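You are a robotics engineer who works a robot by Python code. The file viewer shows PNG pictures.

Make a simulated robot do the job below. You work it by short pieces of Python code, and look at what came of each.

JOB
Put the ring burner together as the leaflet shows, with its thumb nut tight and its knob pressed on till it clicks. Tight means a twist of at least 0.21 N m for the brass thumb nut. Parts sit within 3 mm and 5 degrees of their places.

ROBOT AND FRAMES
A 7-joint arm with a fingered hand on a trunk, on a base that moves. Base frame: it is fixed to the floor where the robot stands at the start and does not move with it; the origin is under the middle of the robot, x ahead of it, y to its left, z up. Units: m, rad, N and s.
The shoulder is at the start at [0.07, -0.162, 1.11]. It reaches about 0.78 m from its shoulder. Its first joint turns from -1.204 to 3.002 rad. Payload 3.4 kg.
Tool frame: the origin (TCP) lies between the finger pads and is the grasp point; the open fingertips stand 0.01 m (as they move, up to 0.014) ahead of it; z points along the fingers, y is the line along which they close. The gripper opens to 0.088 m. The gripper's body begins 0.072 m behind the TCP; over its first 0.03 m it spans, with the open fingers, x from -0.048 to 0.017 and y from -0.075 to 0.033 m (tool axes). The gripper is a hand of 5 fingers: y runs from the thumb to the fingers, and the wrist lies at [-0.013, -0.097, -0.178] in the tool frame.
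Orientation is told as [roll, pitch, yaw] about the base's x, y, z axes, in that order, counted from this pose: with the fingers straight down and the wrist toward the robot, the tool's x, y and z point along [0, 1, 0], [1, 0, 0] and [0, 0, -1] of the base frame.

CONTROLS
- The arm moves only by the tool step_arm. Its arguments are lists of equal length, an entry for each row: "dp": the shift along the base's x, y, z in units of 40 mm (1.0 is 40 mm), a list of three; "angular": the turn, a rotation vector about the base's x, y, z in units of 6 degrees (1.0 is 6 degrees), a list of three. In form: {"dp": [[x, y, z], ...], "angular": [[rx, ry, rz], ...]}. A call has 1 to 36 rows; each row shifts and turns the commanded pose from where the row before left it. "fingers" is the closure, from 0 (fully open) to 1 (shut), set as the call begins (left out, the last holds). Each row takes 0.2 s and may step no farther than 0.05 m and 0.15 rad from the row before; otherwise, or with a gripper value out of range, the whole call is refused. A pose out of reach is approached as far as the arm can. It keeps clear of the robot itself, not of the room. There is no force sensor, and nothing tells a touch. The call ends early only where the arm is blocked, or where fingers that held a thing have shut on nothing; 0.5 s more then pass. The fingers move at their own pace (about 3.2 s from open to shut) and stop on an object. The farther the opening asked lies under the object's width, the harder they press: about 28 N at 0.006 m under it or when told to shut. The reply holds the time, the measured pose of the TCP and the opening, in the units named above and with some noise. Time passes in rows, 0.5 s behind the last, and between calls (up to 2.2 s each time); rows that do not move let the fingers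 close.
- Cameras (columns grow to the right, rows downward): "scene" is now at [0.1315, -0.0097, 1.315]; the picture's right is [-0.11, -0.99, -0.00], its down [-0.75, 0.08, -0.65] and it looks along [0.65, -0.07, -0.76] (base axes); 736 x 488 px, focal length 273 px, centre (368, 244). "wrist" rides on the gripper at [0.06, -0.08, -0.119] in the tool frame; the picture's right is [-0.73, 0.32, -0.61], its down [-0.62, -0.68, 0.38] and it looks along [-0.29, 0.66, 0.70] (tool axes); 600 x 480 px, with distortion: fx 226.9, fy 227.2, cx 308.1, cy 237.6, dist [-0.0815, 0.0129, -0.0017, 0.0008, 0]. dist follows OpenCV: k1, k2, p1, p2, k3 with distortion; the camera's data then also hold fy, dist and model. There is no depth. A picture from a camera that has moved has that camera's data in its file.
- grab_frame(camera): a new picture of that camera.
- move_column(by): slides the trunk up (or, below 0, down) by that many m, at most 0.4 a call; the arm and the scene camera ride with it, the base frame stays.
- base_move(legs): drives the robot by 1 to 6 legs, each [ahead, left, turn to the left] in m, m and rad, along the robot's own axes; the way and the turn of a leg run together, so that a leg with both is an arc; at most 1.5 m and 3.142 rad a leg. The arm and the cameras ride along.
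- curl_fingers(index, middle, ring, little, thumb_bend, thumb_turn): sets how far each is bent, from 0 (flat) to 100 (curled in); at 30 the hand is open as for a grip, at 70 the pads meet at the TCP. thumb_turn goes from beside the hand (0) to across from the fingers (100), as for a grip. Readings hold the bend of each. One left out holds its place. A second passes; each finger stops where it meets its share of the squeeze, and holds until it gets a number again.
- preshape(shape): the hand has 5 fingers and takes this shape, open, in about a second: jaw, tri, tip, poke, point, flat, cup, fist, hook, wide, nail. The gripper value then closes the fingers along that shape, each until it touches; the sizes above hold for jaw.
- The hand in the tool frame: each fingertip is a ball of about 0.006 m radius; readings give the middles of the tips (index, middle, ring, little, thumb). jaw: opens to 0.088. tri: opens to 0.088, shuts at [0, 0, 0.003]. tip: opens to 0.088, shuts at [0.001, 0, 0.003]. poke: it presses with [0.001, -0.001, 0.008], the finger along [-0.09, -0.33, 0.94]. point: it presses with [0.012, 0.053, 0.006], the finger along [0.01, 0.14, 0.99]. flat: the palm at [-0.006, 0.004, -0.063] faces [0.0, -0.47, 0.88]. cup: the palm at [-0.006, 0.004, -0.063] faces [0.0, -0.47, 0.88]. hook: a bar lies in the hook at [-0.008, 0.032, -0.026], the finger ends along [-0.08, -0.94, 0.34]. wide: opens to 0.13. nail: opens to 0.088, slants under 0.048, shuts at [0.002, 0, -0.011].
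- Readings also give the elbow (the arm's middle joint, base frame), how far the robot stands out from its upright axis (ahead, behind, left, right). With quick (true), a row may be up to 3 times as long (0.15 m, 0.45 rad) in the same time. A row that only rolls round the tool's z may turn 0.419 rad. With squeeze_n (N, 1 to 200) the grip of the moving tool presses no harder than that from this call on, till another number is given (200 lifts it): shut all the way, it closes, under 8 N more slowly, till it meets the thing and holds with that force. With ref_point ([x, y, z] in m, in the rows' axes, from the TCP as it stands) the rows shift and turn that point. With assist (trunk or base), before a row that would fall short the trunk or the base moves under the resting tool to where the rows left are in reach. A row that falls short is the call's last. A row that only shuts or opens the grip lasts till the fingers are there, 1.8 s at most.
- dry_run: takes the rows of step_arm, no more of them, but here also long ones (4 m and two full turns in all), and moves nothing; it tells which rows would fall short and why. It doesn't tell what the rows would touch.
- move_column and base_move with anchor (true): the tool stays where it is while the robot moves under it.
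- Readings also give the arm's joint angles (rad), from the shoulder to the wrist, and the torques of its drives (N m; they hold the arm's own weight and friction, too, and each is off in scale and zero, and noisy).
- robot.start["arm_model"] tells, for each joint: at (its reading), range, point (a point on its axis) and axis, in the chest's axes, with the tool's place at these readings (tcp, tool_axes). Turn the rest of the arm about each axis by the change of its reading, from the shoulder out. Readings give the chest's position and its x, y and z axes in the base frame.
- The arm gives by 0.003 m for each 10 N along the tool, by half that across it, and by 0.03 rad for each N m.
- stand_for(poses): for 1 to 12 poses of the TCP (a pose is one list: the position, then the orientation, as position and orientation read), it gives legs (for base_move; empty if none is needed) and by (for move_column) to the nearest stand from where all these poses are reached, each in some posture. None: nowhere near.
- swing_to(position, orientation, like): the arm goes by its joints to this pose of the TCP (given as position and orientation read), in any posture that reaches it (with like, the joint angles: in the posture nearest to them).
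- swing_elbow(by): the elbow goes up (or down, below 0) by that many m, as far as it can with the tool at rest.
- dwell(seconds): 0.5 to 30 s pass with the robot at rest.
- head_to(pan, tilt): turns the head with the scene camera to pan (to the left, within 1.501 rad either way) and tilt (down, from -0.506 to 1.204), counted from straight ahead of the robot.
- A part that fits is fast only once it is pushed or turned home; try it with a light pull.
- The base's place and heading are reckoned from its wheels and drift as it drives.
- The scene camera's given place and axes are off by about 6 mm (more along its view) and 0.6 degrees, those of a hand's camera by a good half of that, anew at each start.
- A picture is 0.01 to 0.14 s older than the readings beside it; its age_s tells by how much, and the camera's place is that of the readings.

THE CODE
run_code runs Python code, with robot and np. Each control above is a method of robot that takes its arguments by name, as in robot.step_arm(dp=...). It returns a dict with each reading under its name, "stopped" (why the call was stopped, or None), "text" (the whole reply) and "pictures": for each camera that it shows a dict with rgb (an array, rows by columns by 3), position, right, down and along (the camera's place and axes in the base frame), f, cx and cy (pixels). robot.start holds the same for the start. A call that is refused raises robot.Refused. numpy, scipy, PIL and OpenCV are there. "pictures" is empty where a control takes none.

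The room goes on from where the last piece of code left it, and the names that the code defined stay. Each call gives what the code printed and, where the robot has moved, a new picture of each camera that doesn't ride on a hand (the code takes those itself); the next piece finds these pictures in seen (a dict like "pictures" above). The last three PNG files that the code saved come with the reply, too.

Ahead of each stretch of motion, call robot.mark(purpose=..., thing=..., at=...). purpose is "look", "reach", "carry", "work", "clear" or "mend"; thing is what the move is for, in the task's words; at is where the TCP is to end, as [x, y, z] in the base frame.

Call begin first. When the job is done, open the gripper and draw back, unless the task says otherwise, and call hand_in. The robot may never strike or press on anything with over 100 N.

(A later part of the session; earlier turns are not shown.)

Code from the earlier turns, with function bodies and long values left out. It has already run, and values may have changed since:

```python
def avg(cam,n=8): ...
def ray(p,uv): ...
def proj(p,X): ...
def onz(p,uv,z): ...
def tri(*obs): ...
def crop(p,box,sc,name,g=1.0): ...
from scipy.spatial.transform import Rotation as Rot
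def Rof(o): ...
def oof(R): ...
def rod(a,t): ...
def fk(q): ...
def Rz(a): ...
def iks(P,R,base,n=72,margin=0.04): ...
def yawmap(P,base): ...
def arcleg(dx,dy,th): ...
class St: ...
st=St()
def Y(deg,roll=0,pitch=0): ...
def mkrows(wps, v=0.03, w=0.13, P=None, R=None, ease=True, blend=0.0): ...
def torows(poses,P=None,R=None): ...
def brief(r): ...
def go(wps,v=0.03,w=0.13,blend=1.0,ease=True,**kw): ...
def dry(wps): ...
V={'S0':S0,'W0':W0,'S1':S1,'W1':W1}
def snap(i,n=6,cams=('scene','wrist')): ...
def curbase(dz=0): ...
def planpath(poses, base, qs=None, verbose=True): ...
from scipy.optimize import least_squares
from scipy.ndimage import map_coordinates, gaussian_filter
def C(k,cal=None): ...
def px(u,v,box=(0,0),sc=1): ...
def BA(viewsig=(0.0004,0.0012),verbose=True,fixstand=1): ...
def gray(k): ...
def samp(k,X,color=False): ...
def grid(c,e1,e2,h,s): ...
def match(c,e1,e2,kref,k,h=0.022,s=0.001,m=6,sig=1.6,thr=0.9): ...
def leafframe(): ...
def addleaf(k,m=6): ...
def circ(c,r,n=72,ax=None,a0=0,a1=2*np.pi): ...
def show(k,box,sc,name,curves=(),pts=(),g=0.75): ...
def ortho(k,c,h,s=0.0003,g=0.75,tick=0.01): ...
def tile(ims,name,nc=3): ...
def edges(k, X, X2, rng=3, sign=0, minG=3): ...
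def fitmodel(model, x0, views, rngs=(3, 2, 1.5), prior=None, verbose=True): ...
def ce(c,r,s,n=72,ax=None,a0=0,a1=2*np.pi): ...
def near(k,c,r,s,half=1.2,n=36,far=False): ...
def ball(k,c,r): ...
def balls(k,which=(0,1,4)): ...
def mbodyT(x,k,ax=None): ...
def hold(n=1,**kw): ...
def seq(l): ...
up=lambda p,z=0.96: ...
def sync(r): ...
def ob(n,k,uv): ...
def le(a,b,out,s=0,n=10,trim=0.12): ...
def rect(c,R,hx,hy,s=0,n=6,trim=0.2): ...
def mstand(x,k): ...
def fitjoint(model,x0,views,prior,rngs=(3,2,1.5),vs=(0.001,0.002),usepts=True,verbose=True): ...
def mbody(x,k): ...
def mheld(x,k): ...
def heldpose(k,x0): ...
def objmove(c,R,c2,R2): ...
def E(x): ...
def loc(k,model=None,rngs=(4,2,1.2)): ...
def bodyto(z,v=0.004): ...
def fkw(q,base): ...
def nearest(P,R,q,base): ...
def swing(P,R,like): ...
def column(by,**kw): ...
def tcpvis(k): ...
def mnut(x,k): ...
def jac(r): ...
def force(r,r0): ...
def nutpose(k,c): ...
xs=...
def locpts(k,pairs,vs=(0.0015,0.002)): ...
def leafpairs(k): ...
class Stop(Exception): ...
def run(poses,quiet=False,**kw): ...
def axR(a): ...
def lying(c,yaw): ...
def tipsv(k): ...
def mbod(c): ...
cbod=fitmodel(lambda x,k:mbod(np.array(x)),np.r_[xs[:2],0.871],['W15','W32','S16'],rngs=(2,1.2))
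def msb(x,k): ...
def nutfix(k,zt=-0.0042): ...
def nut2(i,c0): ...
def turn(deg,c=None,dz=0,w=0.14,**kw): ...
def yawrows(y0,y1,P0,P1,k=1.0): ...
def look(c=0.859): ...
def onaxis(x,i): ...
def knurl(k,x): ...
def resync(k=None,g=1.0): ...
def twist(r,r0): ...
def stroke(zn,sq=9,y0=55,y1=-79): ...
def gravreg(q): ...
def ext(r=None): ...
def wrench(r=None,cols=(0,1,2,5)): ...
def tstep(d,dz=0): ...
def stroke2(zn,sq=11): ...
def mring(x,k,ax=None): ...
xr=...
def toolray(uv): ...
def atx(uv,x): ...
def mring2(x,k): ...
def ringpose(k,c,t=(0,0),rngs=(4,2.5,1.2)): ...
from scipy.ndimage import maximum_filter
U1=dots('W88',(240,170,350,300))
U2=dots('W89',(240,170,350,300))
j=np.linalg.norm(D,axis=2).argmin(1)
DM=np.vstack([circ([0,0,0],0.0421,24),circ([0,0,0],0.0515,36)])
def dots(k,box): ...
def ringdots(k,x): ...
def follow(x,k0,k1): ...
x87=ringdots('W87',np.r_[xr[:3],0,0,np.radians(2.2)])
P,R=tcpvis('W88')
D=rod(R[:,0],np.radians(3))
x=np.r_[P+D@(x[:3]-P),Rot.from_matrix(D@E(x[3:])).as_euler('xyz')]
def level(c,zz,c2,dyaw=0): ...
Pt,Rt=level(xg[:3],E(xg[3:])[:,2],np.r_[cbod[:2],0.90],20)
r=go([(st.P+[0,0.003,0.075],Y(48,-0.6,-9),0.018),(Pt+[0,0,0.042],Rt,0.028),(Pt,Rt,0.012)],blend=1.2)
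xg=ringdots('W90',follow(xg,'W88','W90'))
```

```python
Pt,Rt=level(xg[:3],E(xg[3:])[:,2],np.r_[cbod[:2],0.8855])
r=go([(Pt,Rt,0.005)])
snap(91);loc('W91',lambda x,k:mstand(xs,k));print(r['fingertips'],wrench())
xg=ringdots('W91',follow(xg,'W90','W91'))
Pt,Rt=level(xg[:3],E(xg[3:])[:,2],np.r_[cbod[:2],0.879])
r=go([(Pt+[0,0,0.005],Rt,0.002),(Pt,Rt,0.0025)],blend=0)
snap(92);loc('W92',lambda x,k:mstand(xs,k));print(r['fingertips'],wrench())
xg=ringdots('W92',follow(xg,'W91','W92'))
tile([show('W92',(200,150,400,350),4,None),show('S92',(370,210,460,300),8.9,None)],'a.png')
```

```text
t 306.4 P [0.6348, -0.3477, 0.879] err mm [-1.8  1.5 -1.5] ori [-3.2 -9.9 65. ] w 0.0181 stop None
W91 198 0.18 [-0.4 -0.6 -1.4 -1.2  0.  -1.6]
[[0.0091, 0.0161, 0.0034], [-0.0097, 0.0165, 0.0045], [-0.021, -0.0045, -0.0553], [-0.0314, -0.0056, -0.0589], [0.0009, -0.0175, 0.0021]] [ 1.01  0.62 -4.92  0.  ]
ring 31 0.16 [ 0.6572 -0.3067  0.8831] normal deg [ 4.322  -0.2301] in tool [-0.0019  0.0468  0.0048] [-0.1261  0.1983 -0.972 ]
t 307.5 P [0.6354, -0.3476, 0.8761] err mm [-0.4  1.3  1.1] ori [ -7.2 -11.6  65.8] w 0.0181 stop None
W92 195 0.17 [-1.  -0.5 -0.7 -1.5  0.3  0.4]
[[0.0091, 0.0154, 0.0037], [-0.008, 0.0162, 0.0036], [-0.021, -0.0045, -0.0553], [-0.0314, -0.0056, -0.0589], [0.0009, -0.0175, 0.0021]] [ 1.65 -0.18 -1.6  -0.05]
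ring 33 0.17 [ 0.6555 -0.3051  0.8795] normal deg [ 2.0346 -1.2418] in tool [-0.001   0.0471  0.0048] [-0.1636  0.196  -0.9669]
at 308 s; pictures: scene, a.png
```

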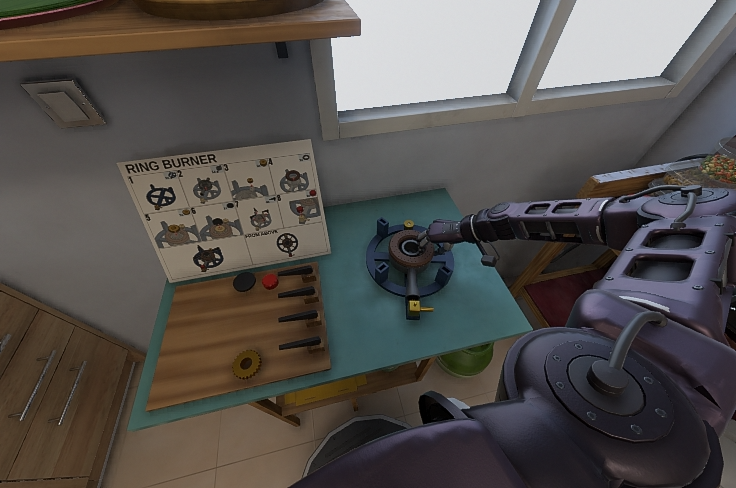

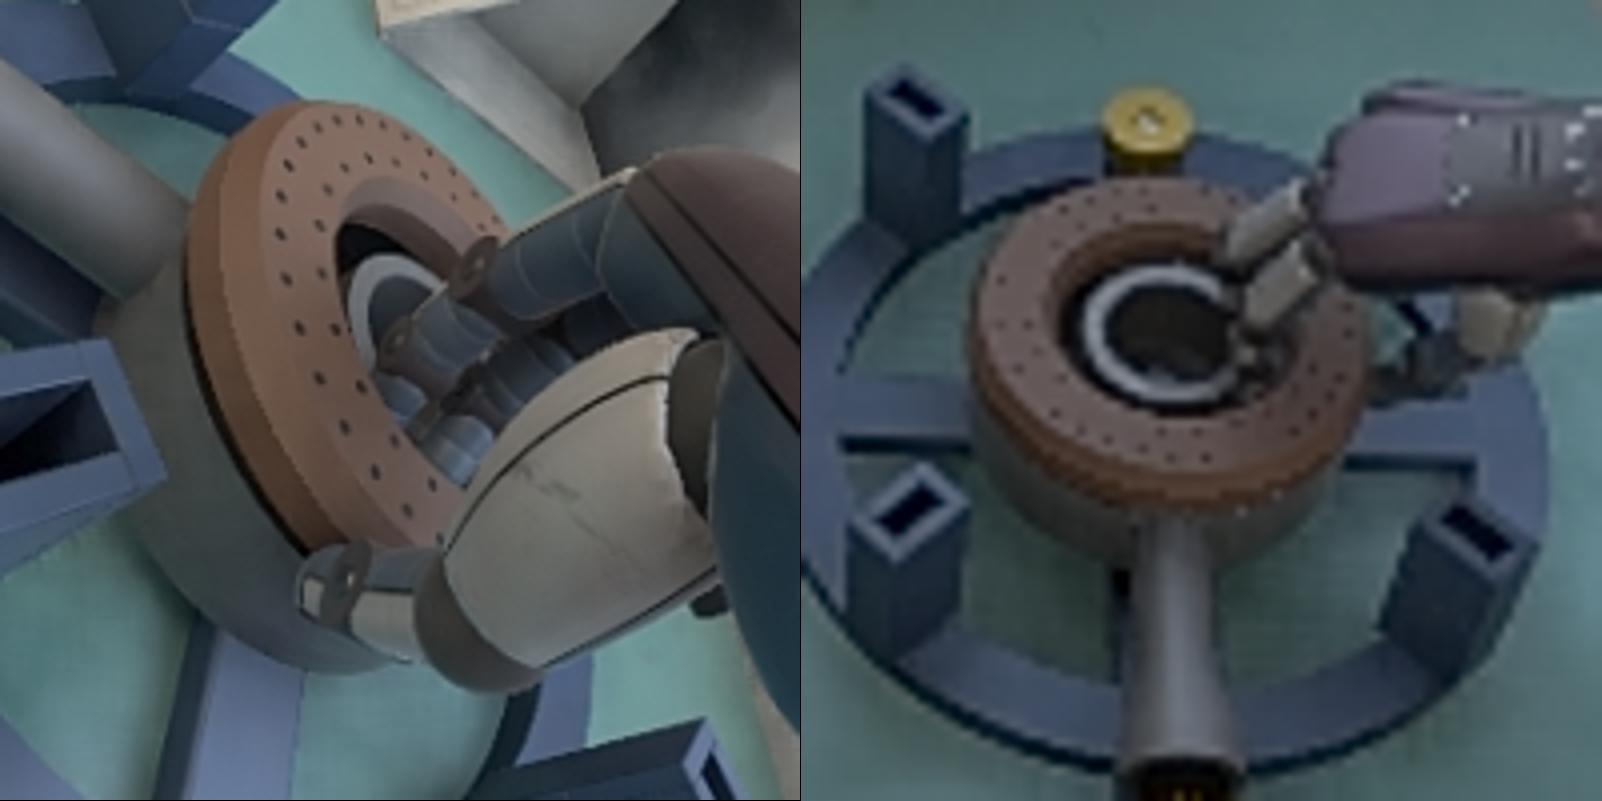

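```python
r=go([(st.P+[0.0003,-0.0006,-0.003],None,0.0015)])
snap(93);loc('W93',lambda x,k:mstand(xs,k));print(r['fingertips'],wrench(),r['bend'])
xg=ringdots('W93',follow(xg,'W92','W93'))
robot.mark(purpose='clear',thing='burner ring',at=[0.635,-0.349,0.93])
st.r=robot.curl_fingers(thumb_bend=50);print(st.r['fingertips'],wrench(),st.r['bend'],st.r['stopped'])
snap(94);loc('W94',lambda x,k:mstand(xs,k))
xg=ringdots('W94',np.r_[cbod[:2],0.8755,0,0,xg[5]])
tile([show('W94',(200,150,400,350),4,None),show('S94',(370,210,460,300),8.9,None)],'a.png')
```

```text
t 308.3 P [0.6353, -0.3483, 0.8729] err mm [-0.8  1.2  0.9] ori [ -7.2 -11.6  65.8] w 0.0184 stop None
W93 190 0.17 [-0.2  0.9 -1.  -0.5  0.4  0.7]
[[0.0082, 0.0166, 0.0025], [-0.008, 0.0162, 0.0036], [-0.021, -0.0045, -0.0553], [-0.0314, -0.0056, -0.0589], [0.0009, -0.0175, 0.0021]] [ 2.62  1.1   0.75 -0.14] [60.0, 61.0, 100.0, 100.0, 60.0, 100.0]
ring 32 0.17 [ 0.6562 -0.3064  0.8787] normal deg [ 3.2057 -2.6868] in tool [-0.0021  0.0471  0.0042] [-0.1911  0.183  -0.9644]
[[0.0082, 0.0166, 0.0025], [-0.009, 0.0158, 0.0044], [-0.021, -0.0045, -0.0553], [-0.0301, -0.0058, -0.0589], [-0.0001, -0.0272, 0.0012]] [0.51 0.65 1.88 0.04] [61.0, 60.0, 100.0, 100.0, 55.0, 100.0] None
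W94 190 0.17 [-0.2 -0.8 -0.6 -0.9  1.2  1.4]
ring 21 0.21 [ 0.6562 -0.3069  0.8779] normal deg [ 1.391  -1.4955] in tool [-0.0022  0.0465  0.0044] [-0.1595  0.1878 -0.9692]
at 310 s; pictures: scene, a.png
```

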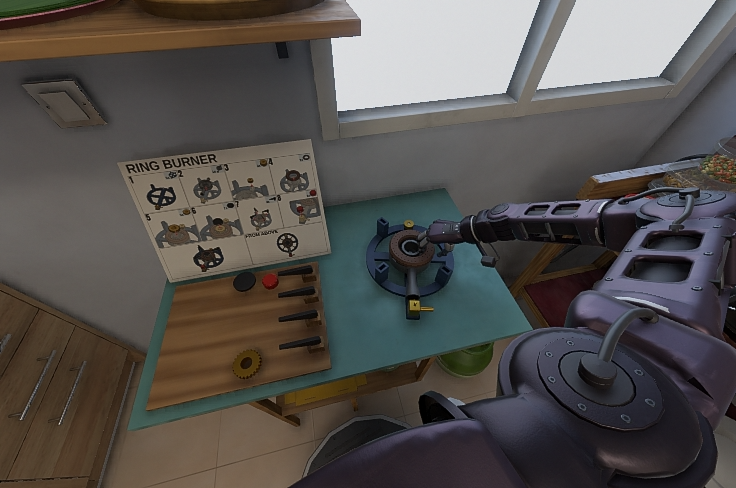

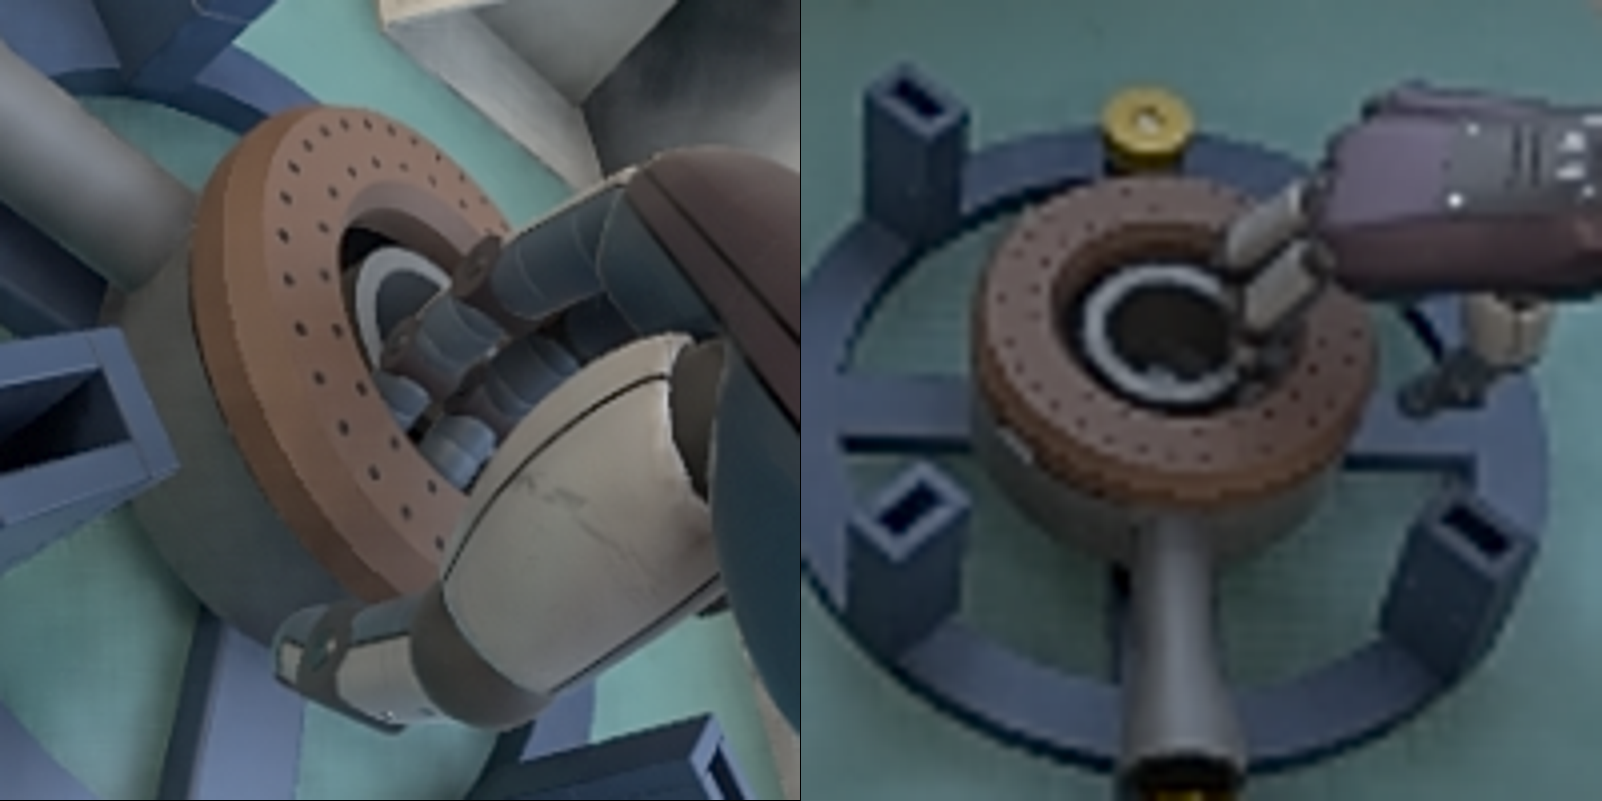

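```python
u=Rz(np.radians(65))[:,0]
r=go([(st.P+0.002*u+[0,0,0.004],None,0.002),(st.P+0.006*u+[0,0,0.014],None,0.005),(st.P+0.012*u+[0,0,0.035],Y(60),0.012)],blend=0.5)
snap(95);loc('W95',lambda x,k:mstand(xs,k));print(r['fingertips'],wrench(),r['bend'])
xg=ringdots('W95',np.r_[cbod[:2],0.8765,0,0,xg[5]])
tile([show('W95',(170,170,370,370),4,None,[xg[:3]+DM@E(xg[3:]).T]),show('S95',(370,210,460,300),8.9,None)],'a.png')
```

```text
t 312.3 P [0.6403, -0.3363, 0.9054] err mm [-0.8  2.4 -1.6] ori [-0.2 -0.1 59.4] w 0.0303 stop None
W95 230 0.18 [-0.8 -0.6  0.2 -1.4  1.3  2. ]
[[0.0082, 0.0166, 0.0025], [-0.0079, 0.0175, 0.0044], [-0.021, -0.0045, -0.0553], [-0.0301, -0.0058, -0.0589], [-0.0014, -0.0284, 0.0019]] [-0.81 -0.83  1.54  0.  ] [61.0, 60.0, 100.0, 100.0, 54.0, 100.0]
ring 32 0.07 [ 0.656  -0.3065  0.8749] normal deg [ 0.1554 -0.049 ] in tool [0.0022 0.0344 0.0315] [-0.0068  0.0018 -0.9999]
at 312 s; pictures: scene, a.png
```

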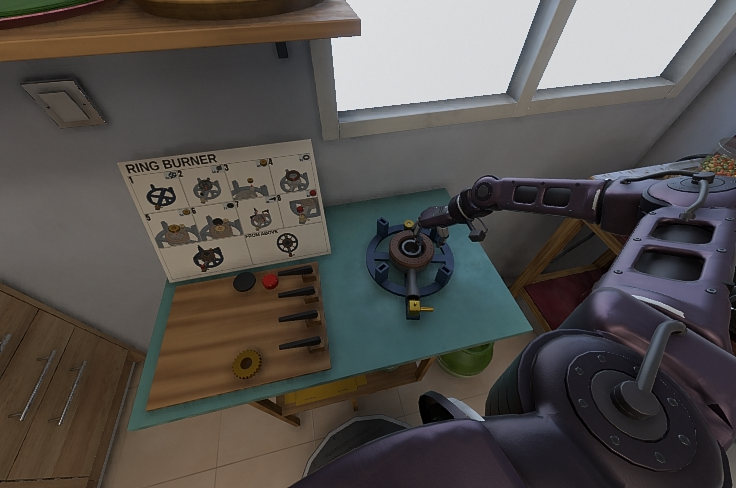

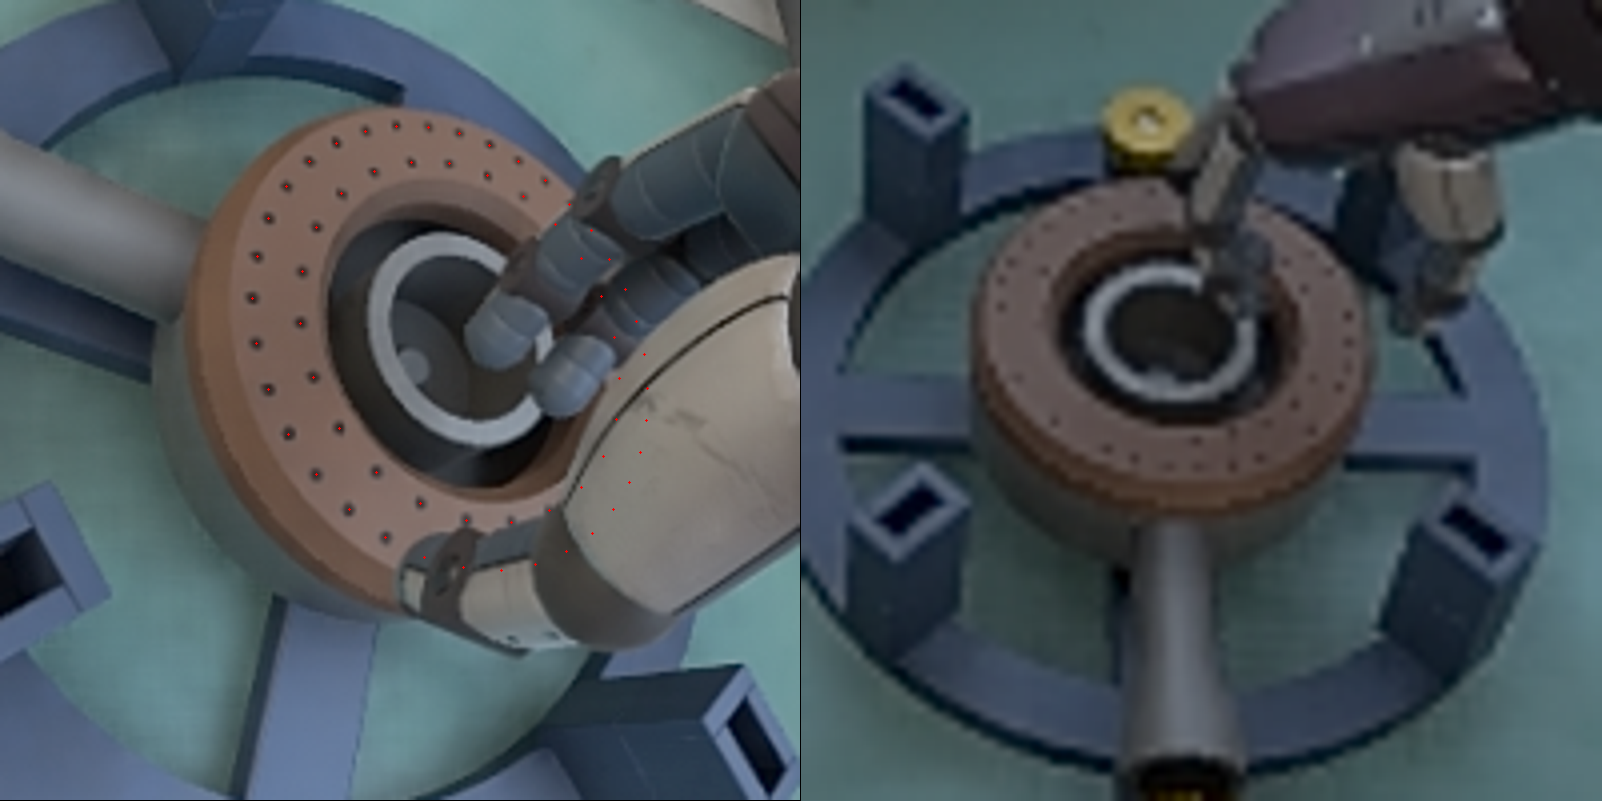

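```python
RING=xg.copy()
YB=[-.6,-.6,.9]
c=tri((C('W82'),px(212,637,sc=2)),(C('W16'),px(333,116,sc=2.2)),(C('W85'),px(190,458,(100,100),3)));print(c)
xc=fitmodel(lambda x,k:[ce(x[:3],x[3],1,48)],np.r_[c[0],0.0115],['W82','W85','W16','W83','W86'],rngs=(3,2,1.2));print('crown',xc)
xk=fitmodel(lambda x,k:[near(k,x[:3],x[3],1,1.4,far=True),near(k,x[:3],x[3],-1,1.0),near(k,x[:3]-[0,0,x[4]],x[3],1,1.2)],[0.652,0.130,0.842,0.026,0.006],['W16','W21','W23','W7','W82','S81'],rngs=(3,2,1.2));print('cap',xk)
cu=[circ(xc[:3],xc[3]),circ(xc[:3],0.028),circ(xc[:3]-[0,0,0.012],0.028),circ(np.r_[xc[:2],0.8275],xc[3])]
ck=[circ(xk[:3],xk[3]),circ(xk[:3]-[0,0,xk[4]],xk[3])]
tile([show('W16',(105,15,195,105),7,None,cu),show('W85',(95,200,220,325),5,None,cu),show('W21',(270,130,360,220),7,None,ck),show('W23',(60,190,160,290),6.3,None,ck)],'a.png',2)
```

```text
(array([0.4448, 0.1029, 0.8467]), [array([-0.3, -0.4]), array([-0.5,  0. ]), array([ 0.9, -0.3])])
{'W82': (48, 0.18), 'W85': (48, 0.22), 'W16': (48, 0.16), 'W83': (13, 0.83), 'W86': (48, 0.11)}
crown [0.4449 0.1032 0.8467 0.0119]
{'W16': (108, 0.03), 'W21': (98, 0.18), 'W23': (93, 0.19), 'W7': (59, 0.42), 'W82': (89, 0.18), 'S81': (108, 0.02)}
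cap [0.6502 0.1284 0.8428 0.0269 0.0078]
at 312 s; pictures: a.png
```

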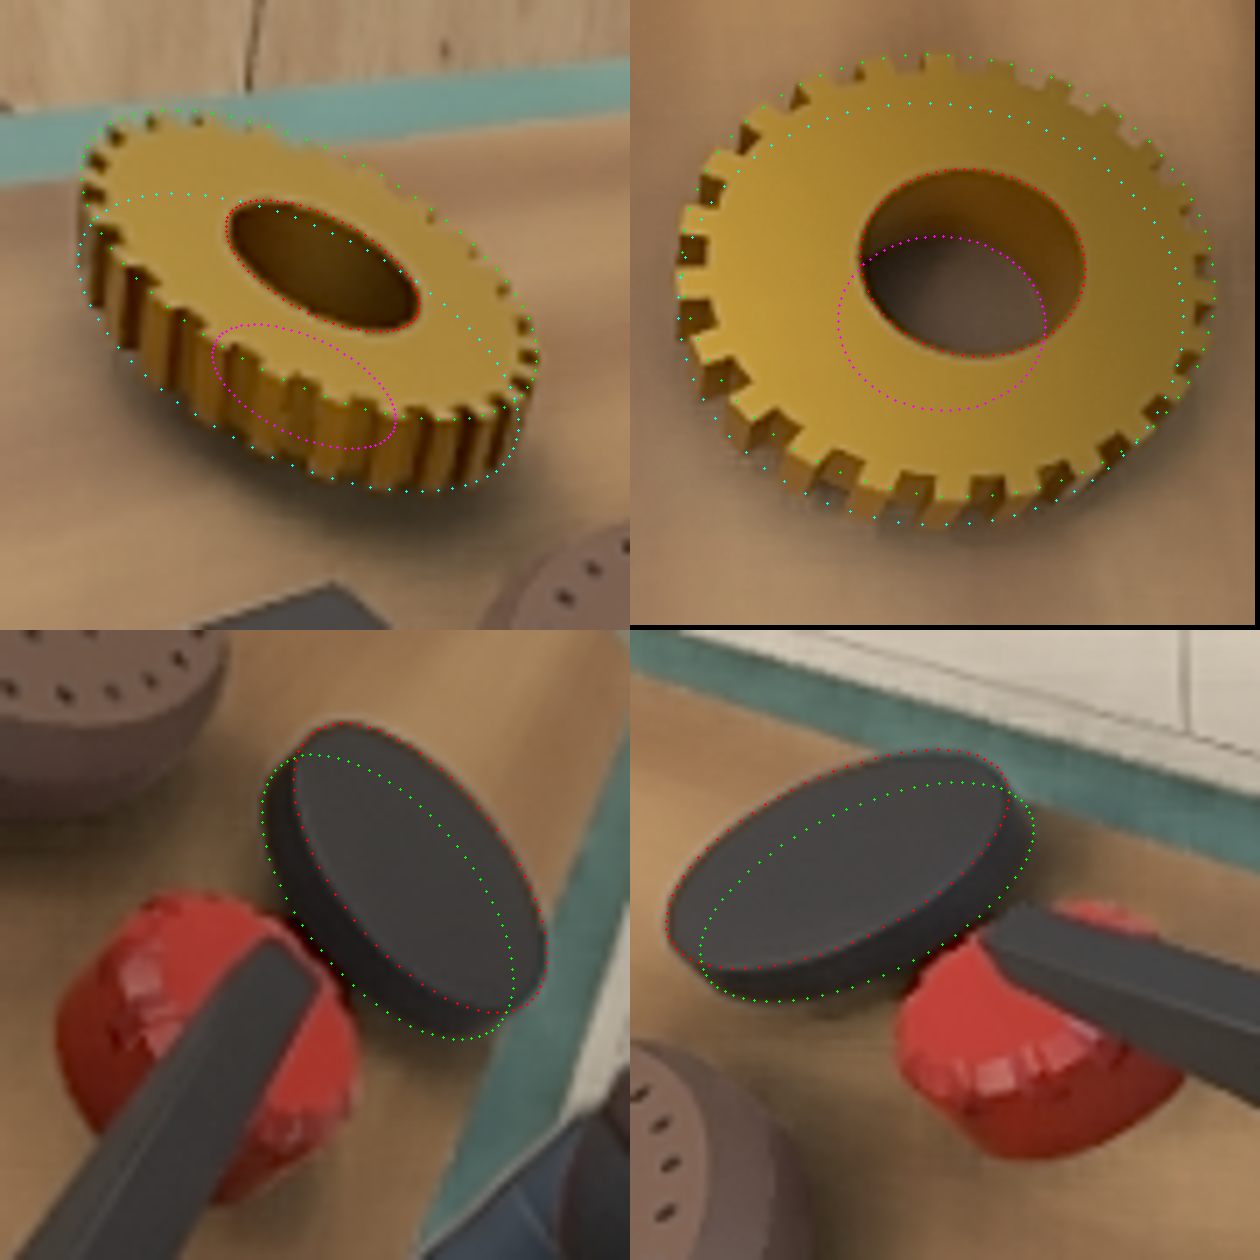

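```python
resync('W95',0.7)
robot.mark(purpose='reach',thing='brass crown',at=[0.445,0.103,0.847])
dry([((0.63,-0.31,0.935),Y(58)),((0.445,0.103,0.92),Y(58)),((0.445,0.103,0.847),Y(58)),((0.445,0.103,0.93),Y(58)),((0.656,-0.306,0.93),Y(45)),((0.656,-0.306,0.883),Y(45))])
r=go([((0.635,-0.32,0.935),Y(58)),((0.455,0.08,0.925),Y(58)),((0.445,0.103,0.87),Y(58),0.02)],blend=1.3,fingers=0.17,squeeze_n=10)
snap(96);locpts('W96',leafpairs('W96'));print(r['fingertips'],r['shape'],(tcpvis('W96')[0]-st.P)*1000)
x=fitmodel(lambda x,k:[ce(np.r_[x,xc[2]],xc[3],1,48)],xc[:2],['W96'],rngs=(3,2,1.2));print(x,xc)
show('W96',(100,100,450,480),2.5,'a.png',balls('W96')+cu)
```

```text
every row is in reach
fingertips at the last pose, as now bent (base frame): [[0.662, -0.288, 0.879], [0.674, -0.299, 0.878], [0.668, -0.323, 0.938], [0.674, -0.33, 0.942], [0.636, -0.326, 0.881]]
t 317.0 P [0.4429, 0.1032, 0.8712] err mm [-2.1  0.2  1.2] ori [-0.1 -0.1 57.7] w 0.0723 stop None
W96 9 [-0.   0.4 -0.6  0.2  0.7  0.5] 0.04
[[0.0075, 0.0436, 0.0028], [-0.0064, 0.043, 0.0033], [-0.0217, -0.0066, -0.0468], [-0.0309, -0.0067, -0.0518], [-0.0005, -0.0442, 0.0022]] tri [0.904  0.4404 1.1348]
{'W96': (48, 0.04)}
[0.4463 0.1031] [0.4449 0.1032 0.8467 0.0119]
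at 317 s; pictures: scene, a.png
```

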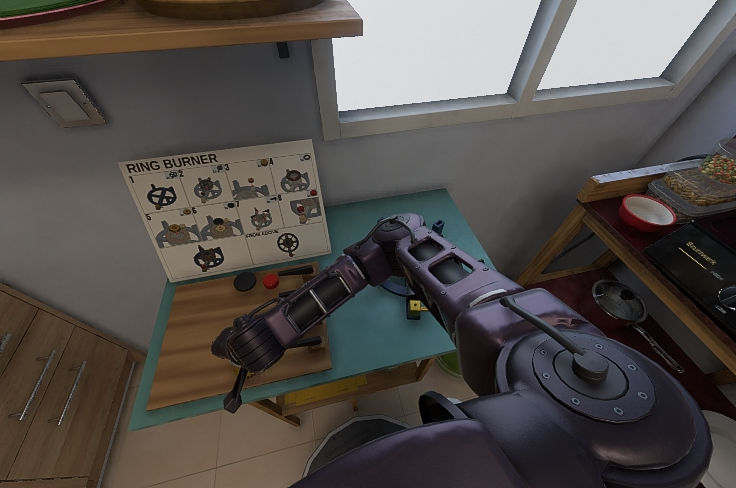

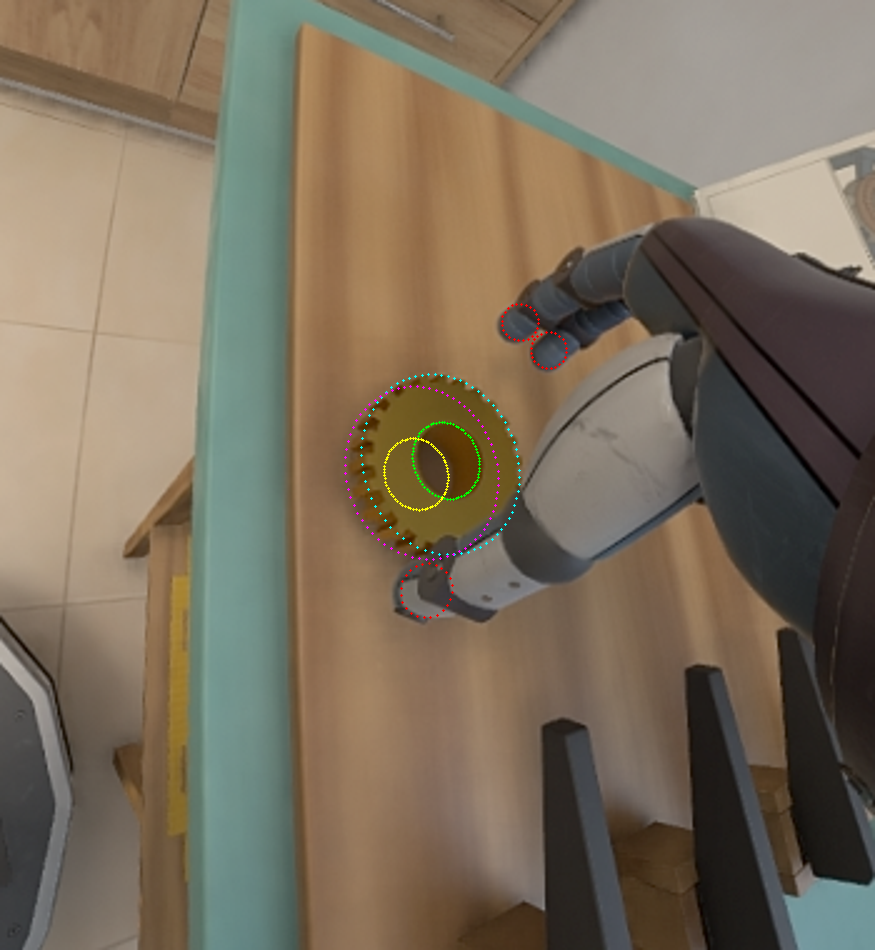

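```python
resync('W96')
r=go([(np.r_[x,0.8462],None,0.008)])
r=hold(1,fingers=1.0,squeeze_n=12);print(r['fingertips'],wrench())
def crownpose(k,c,t=(0,0),rngs=(3,2,1.2)):
    def m(x,k):
        R=E([x[3],x[4],0]);return [ce(x[:3],xc[3],1,60,R)]
    x=fitmodel(m,np.r_[c,t],[k],rngs=rngs,verbose=False);P,R=tcpvis(k);print('crown',x[:3],np.degrees(x[3:]),'in tool',R.T@(x[:3]-P));return x
snap(97,cams=('wrist',));locpts('W97',leafpairs('W97'));x=crownpose('W97',xc[:3])
x97=fitmodel(lambda x,k:[ce(np.r_[x,xc[2]],xc[3],1,48)],x[:2],['W97'],rngs=(2,1.2));P,R=tcpvis('W97');print('fixed z',x97,R.T@(np.r_[x97,xc[2]]-P))
robot.mark(purpose='carry',thing='brass crown',at=[0.656,-0.306,0.884])
r=go([(st.P+[0,0,0.012],None,0.005)]);print(r['fingertips'],wrench())
snap(98,cams=('wrist',));locpts('W98',leafpairs('W98'));x=crownpose('W98',x[:3]+[0,0,0.012])
tile([show(k,(220,190,380,360),4.5,None) for k in('W97','W98')],'a.png')
```

```text
t 318.4 P [0.4457, 0.1033, 0.8465] err mm [-0.6  0.2  0.3] ori [-0.1  0.1 57.7] w 0.0723 stop None
t 321.1 P [0.4453, 0.1028, 0.8464] err mm [-1.  -0.3  0.2] ori [ 0.  -0.1 57.7] w 0.0477 stop None
[[0.0067, 0.0277, 0.0035], [-0.0079, 0.0282, 0.0024], [-0.0213, -0.0032, -0.0533], [-0.0308, -0.0051, -0.0588], [0.0, -0.0333, 0.0032]] [ 0.67  0.8  -0.04  0.02]
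W97 7 [-0.3 -0.5 -0.2  0.6  0.2 -0.2] 0.04
crown [0.4443 0.1016 0.8471] [-0.03   -0.2423] in tool [ 0.0012 -0.0016 -0.0015]
{'W97': (46, 0.04)}
fixed z [0.4446 0.1017] [ 0.001  -0.0013 -0.0011]
t 322.2 P [0.4449, 0.1033, 0.8562] err mm [-1.4  0.2 -2. ] ori [-0.1 -0.1 57.7] w 0.0475 stop None
[[0.0077, 0.028, 0.0039], [-0.0079, 0.0282, 0.0024], [-0.021, -0.0037, -0.0558], [-0.0313, -0.0051, -0.0591], [0.0, -0.0333, 0.0032]] [ 0.56  1.67 -3.54  0.01]
W98 9 [-0.1  0.5  0.  -0.1  0.1  0.6] 0.03
crown [0.444  0.1018 0.8576] [-0.6411 -1.5621] in tool [ 0.0014 -0.0019 -0.0015]
at 322 s; pictures: scene, a.png
```

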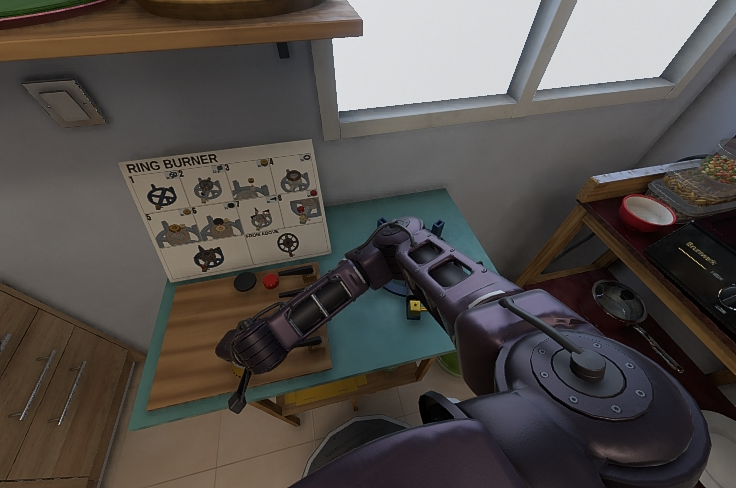

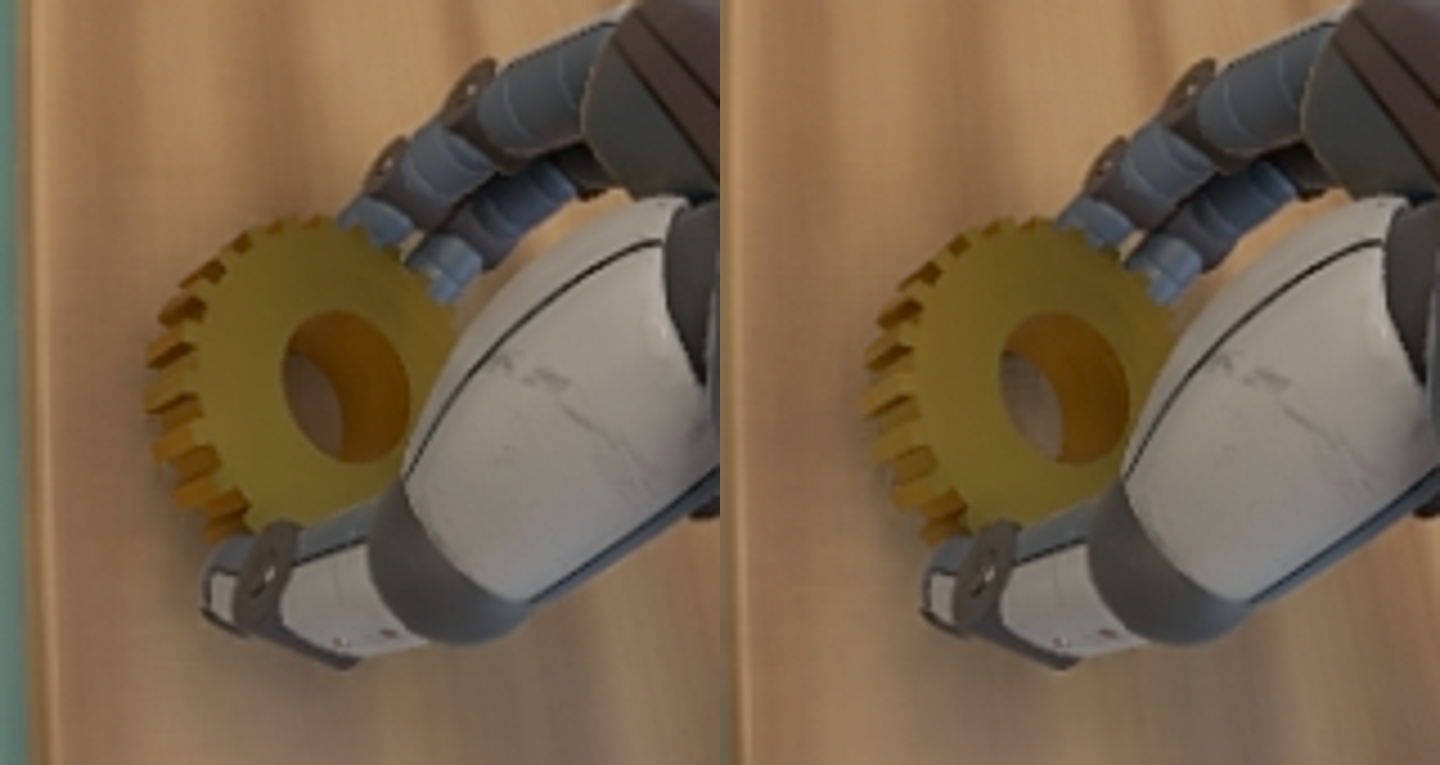

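```python
resync('W98',0.7)
Rt=Y(50);Pt=np.r_[cbod[:2],0.897]-Rt@[0.0012,-0.0017,-0.0013]
r=go([(st.P+[0,0,0.07],None,0.022),(Pt+[0,0,0.033],Rt,0.03),(Pt,Rt,0.012)],blend=1.2)
snap(99);loc('W99',lambda x,k:mstand(xs,k));print(r['fingertips'],wrench())
P,R=tcpvis('W99');x=crownpose('W99',P+R@[0.0012,-0.0017,-0.0013]);xg=ringdots('W99',RING);print(cbod)
def ccu(x):
    R=E([x[3],x[4],0]);return [circ(x[:3],xc[3],48,R),circ(x[:3],0.028,72,R),circ(x[:3]-0.012*R[:,2],0.028,72,R),circ(x[:3]-0.0195*R[:,2],xc[3],48,R)]
tile([show('W99',(200,180,380,380),4.5,None,ccu(x)),show('S99',(370,200,460,300),9,None,ccu(x)[:2])],'a.png')
```

```text
t 327.8 P [0.6584, -0.307, 0.895] err mm [ 0.3 -1.1 -0.7] ori [-0.3  0.2 49.6] w 0.0474 stop None
W99 239 0.18 [-0.5  0.1  0.2 -1.2  0.3  0.2]
[[0.0077, 0.028, 0.0039], [-0.0073, 0.0274, 0.0035], [-0.021, -0.0037, -0.0558], [-0.0312, -0.0037, -0.059], [0.0, -0.0333, 0.0032]] [ 0.74  0.71 -2.57  0.07]
crown [ 0.6556 -0.3067  0.8958] [-0.6713  0.3939] in tool [ 0.0012 -0.0015 -0.0011]
ring 39 0.1 [ 0.656  -0.3065  0.8749] normal deg [0.1431 0.0754] in tool [ 0.0011 -0.001   0.0197] [-0.0056 -0.001  -1.    ]
[ 0.6561 -0.3064  0.8708]
at 328 s; pictures: scene, a.png
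```

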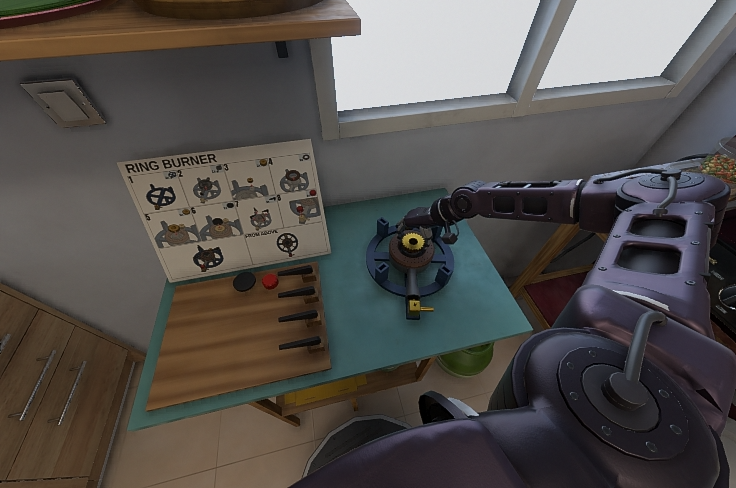

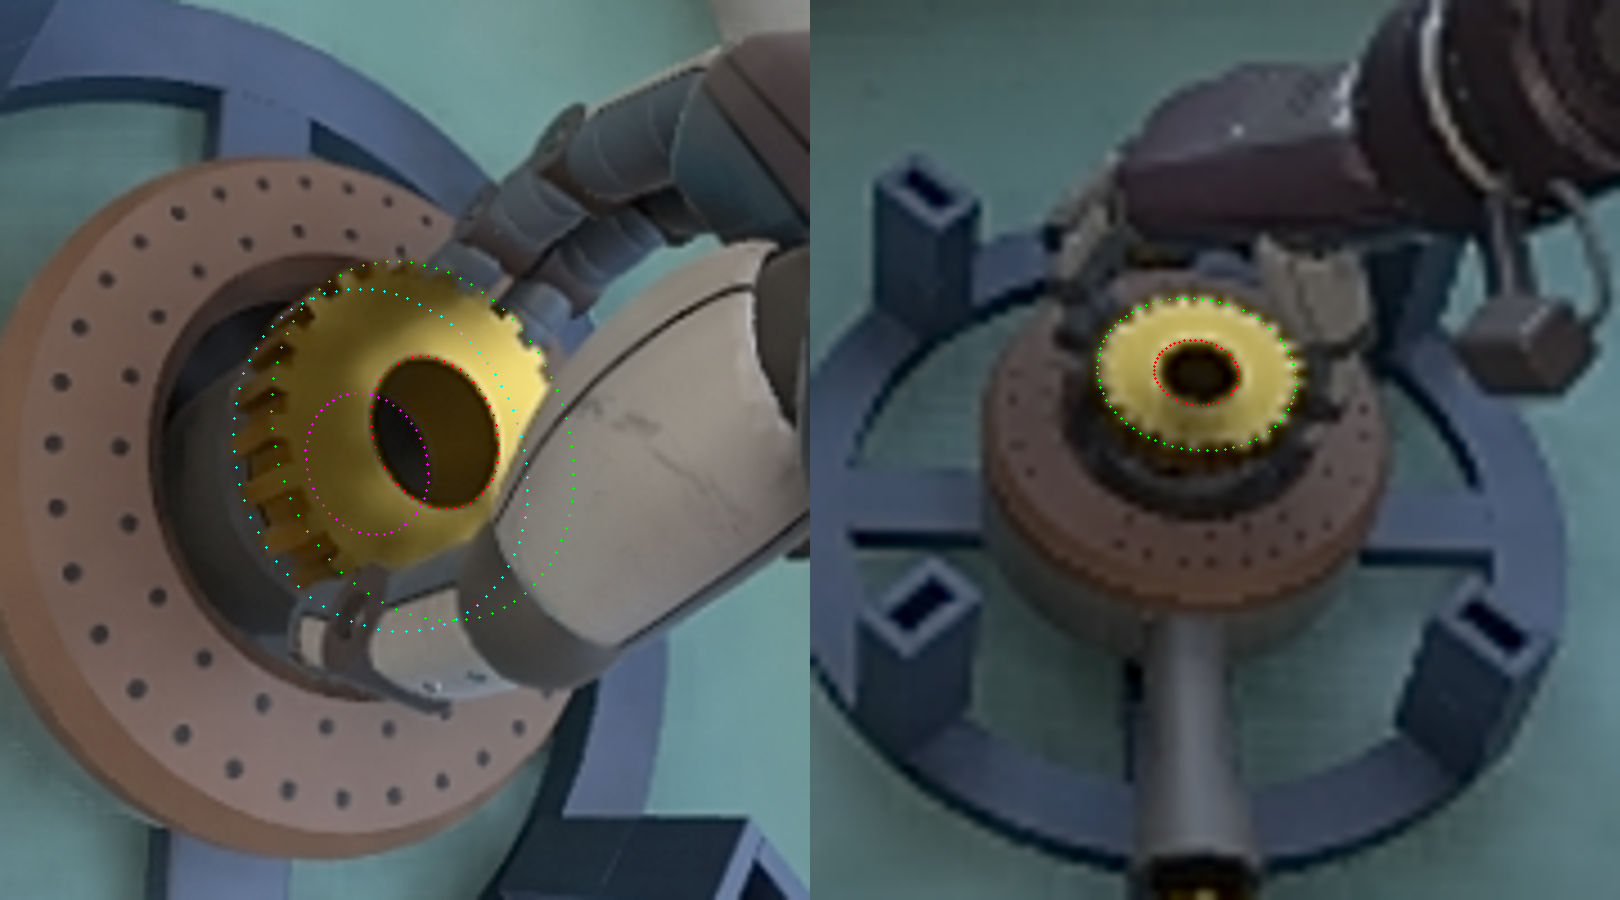

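```python
r=go([(st.P+np.r_[cbod[:2],0.8865]-x[:3],None,0.003)])
snap(100);loc('W100',lambda x,k:mstand(xs,k));print(r['fingertips'],wrench())
P,R=tcpvis('W100');x=crownpose('W100',P+R@[0.0012,-0.0017,-0.0013])
tile([show('W100',(200,180,380,380),4.5,None),show('S100',(370,200,460,300),9,None)],'a.png')
```

```text
t 329.3 P [0.6589, -0.3068, 0.8863] err mm [ 0.3 -1.2 -0.1] ori [-0.3  0.2 49.6] w 0.0474 stop None
W100 232 0.17 [ 0.2 -0.2 -1.   0.5  0.6  1.1]
[[0.0077, 0.028, 0.0039], [-0.0073, 0.0274, 0.0035], [-0.021, -0.0037, -0.0558], [-0.0312, -0.0037, -0.059], [0.0, -0.0333, 0.0032]] [-0.87 -1.    0.4   0.03]
crown [ 0.6566 -0.3061  0.8871] [-0.6427  0.2842] in tool [ 0.0012 -0.0015 -0.0011]
at 329 s; pictures: scene, a.png
```

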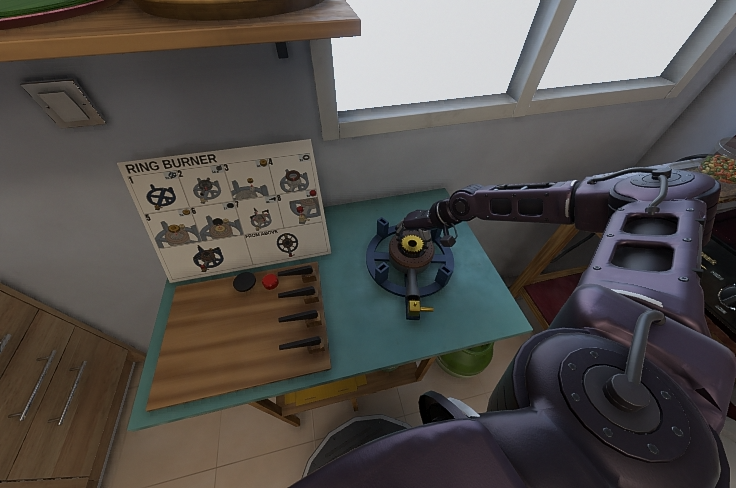

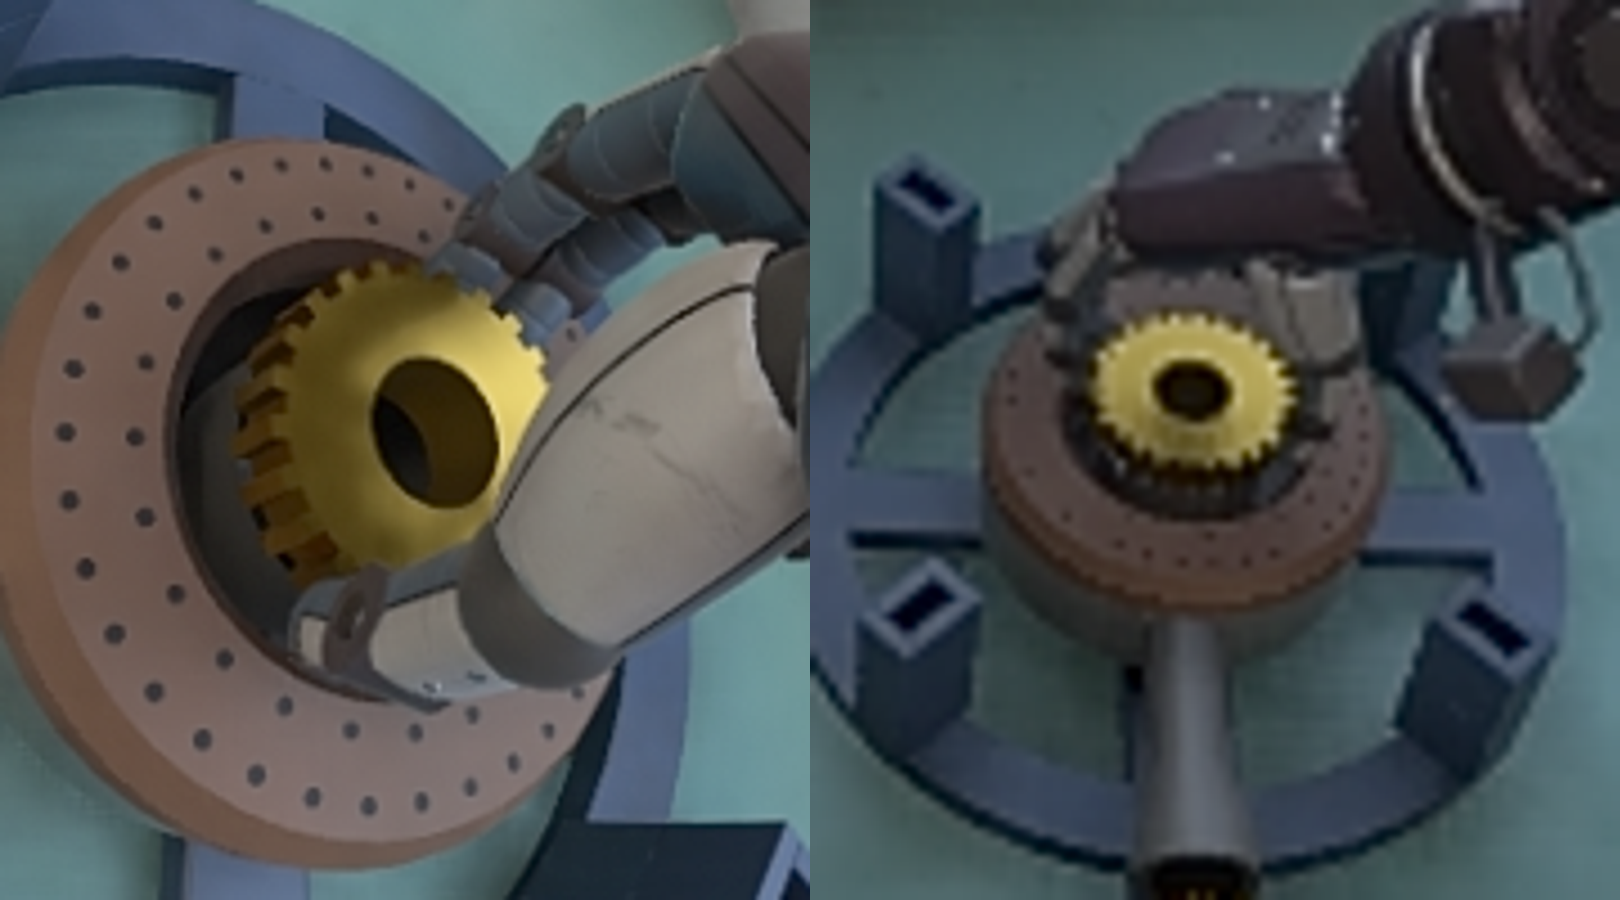

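```python
import inspect
robot.mark(purpose='clear',thing='brass crown',at=[0.6586,-0.3056,0.95])
hold(2,fingers=0.28)
go([(st.P+[0,0,0.065],None)],v=0.02)
snap(101)
loc('W101',lambda x,k:mstand(xs,k))
x=crownpose('W101',np.r_[cbod[:2],0.8828])
show('W101',(0,0,600,480),2,'a.png',[circ(np.r_[cbod[:2],0.8828],xc[3],40)])
```

```text
t 330.9 P [0.6576, -0.3056, 0.8861] err mm [-1.   0.  -0.3] ori [-0.3  0.2 49.6] w 0.0642 stop None
t 332.4 P [0.658, -0.3061, 0.9515] err mm [-0.6 -0.5  0.1] ori [-0.2  0.2 49.5] w 0.0637 stop None
W101 262 0.18 [-0.1 -0.3 -0.  -2.5  0.   0.2]
crown [ 0.6569 -0.3052  0.8795] [-1.0352 -1.3041] in tool [ 0.001  -0.0002  0.0714]
at 332 s; pictures: scene, a.png
```

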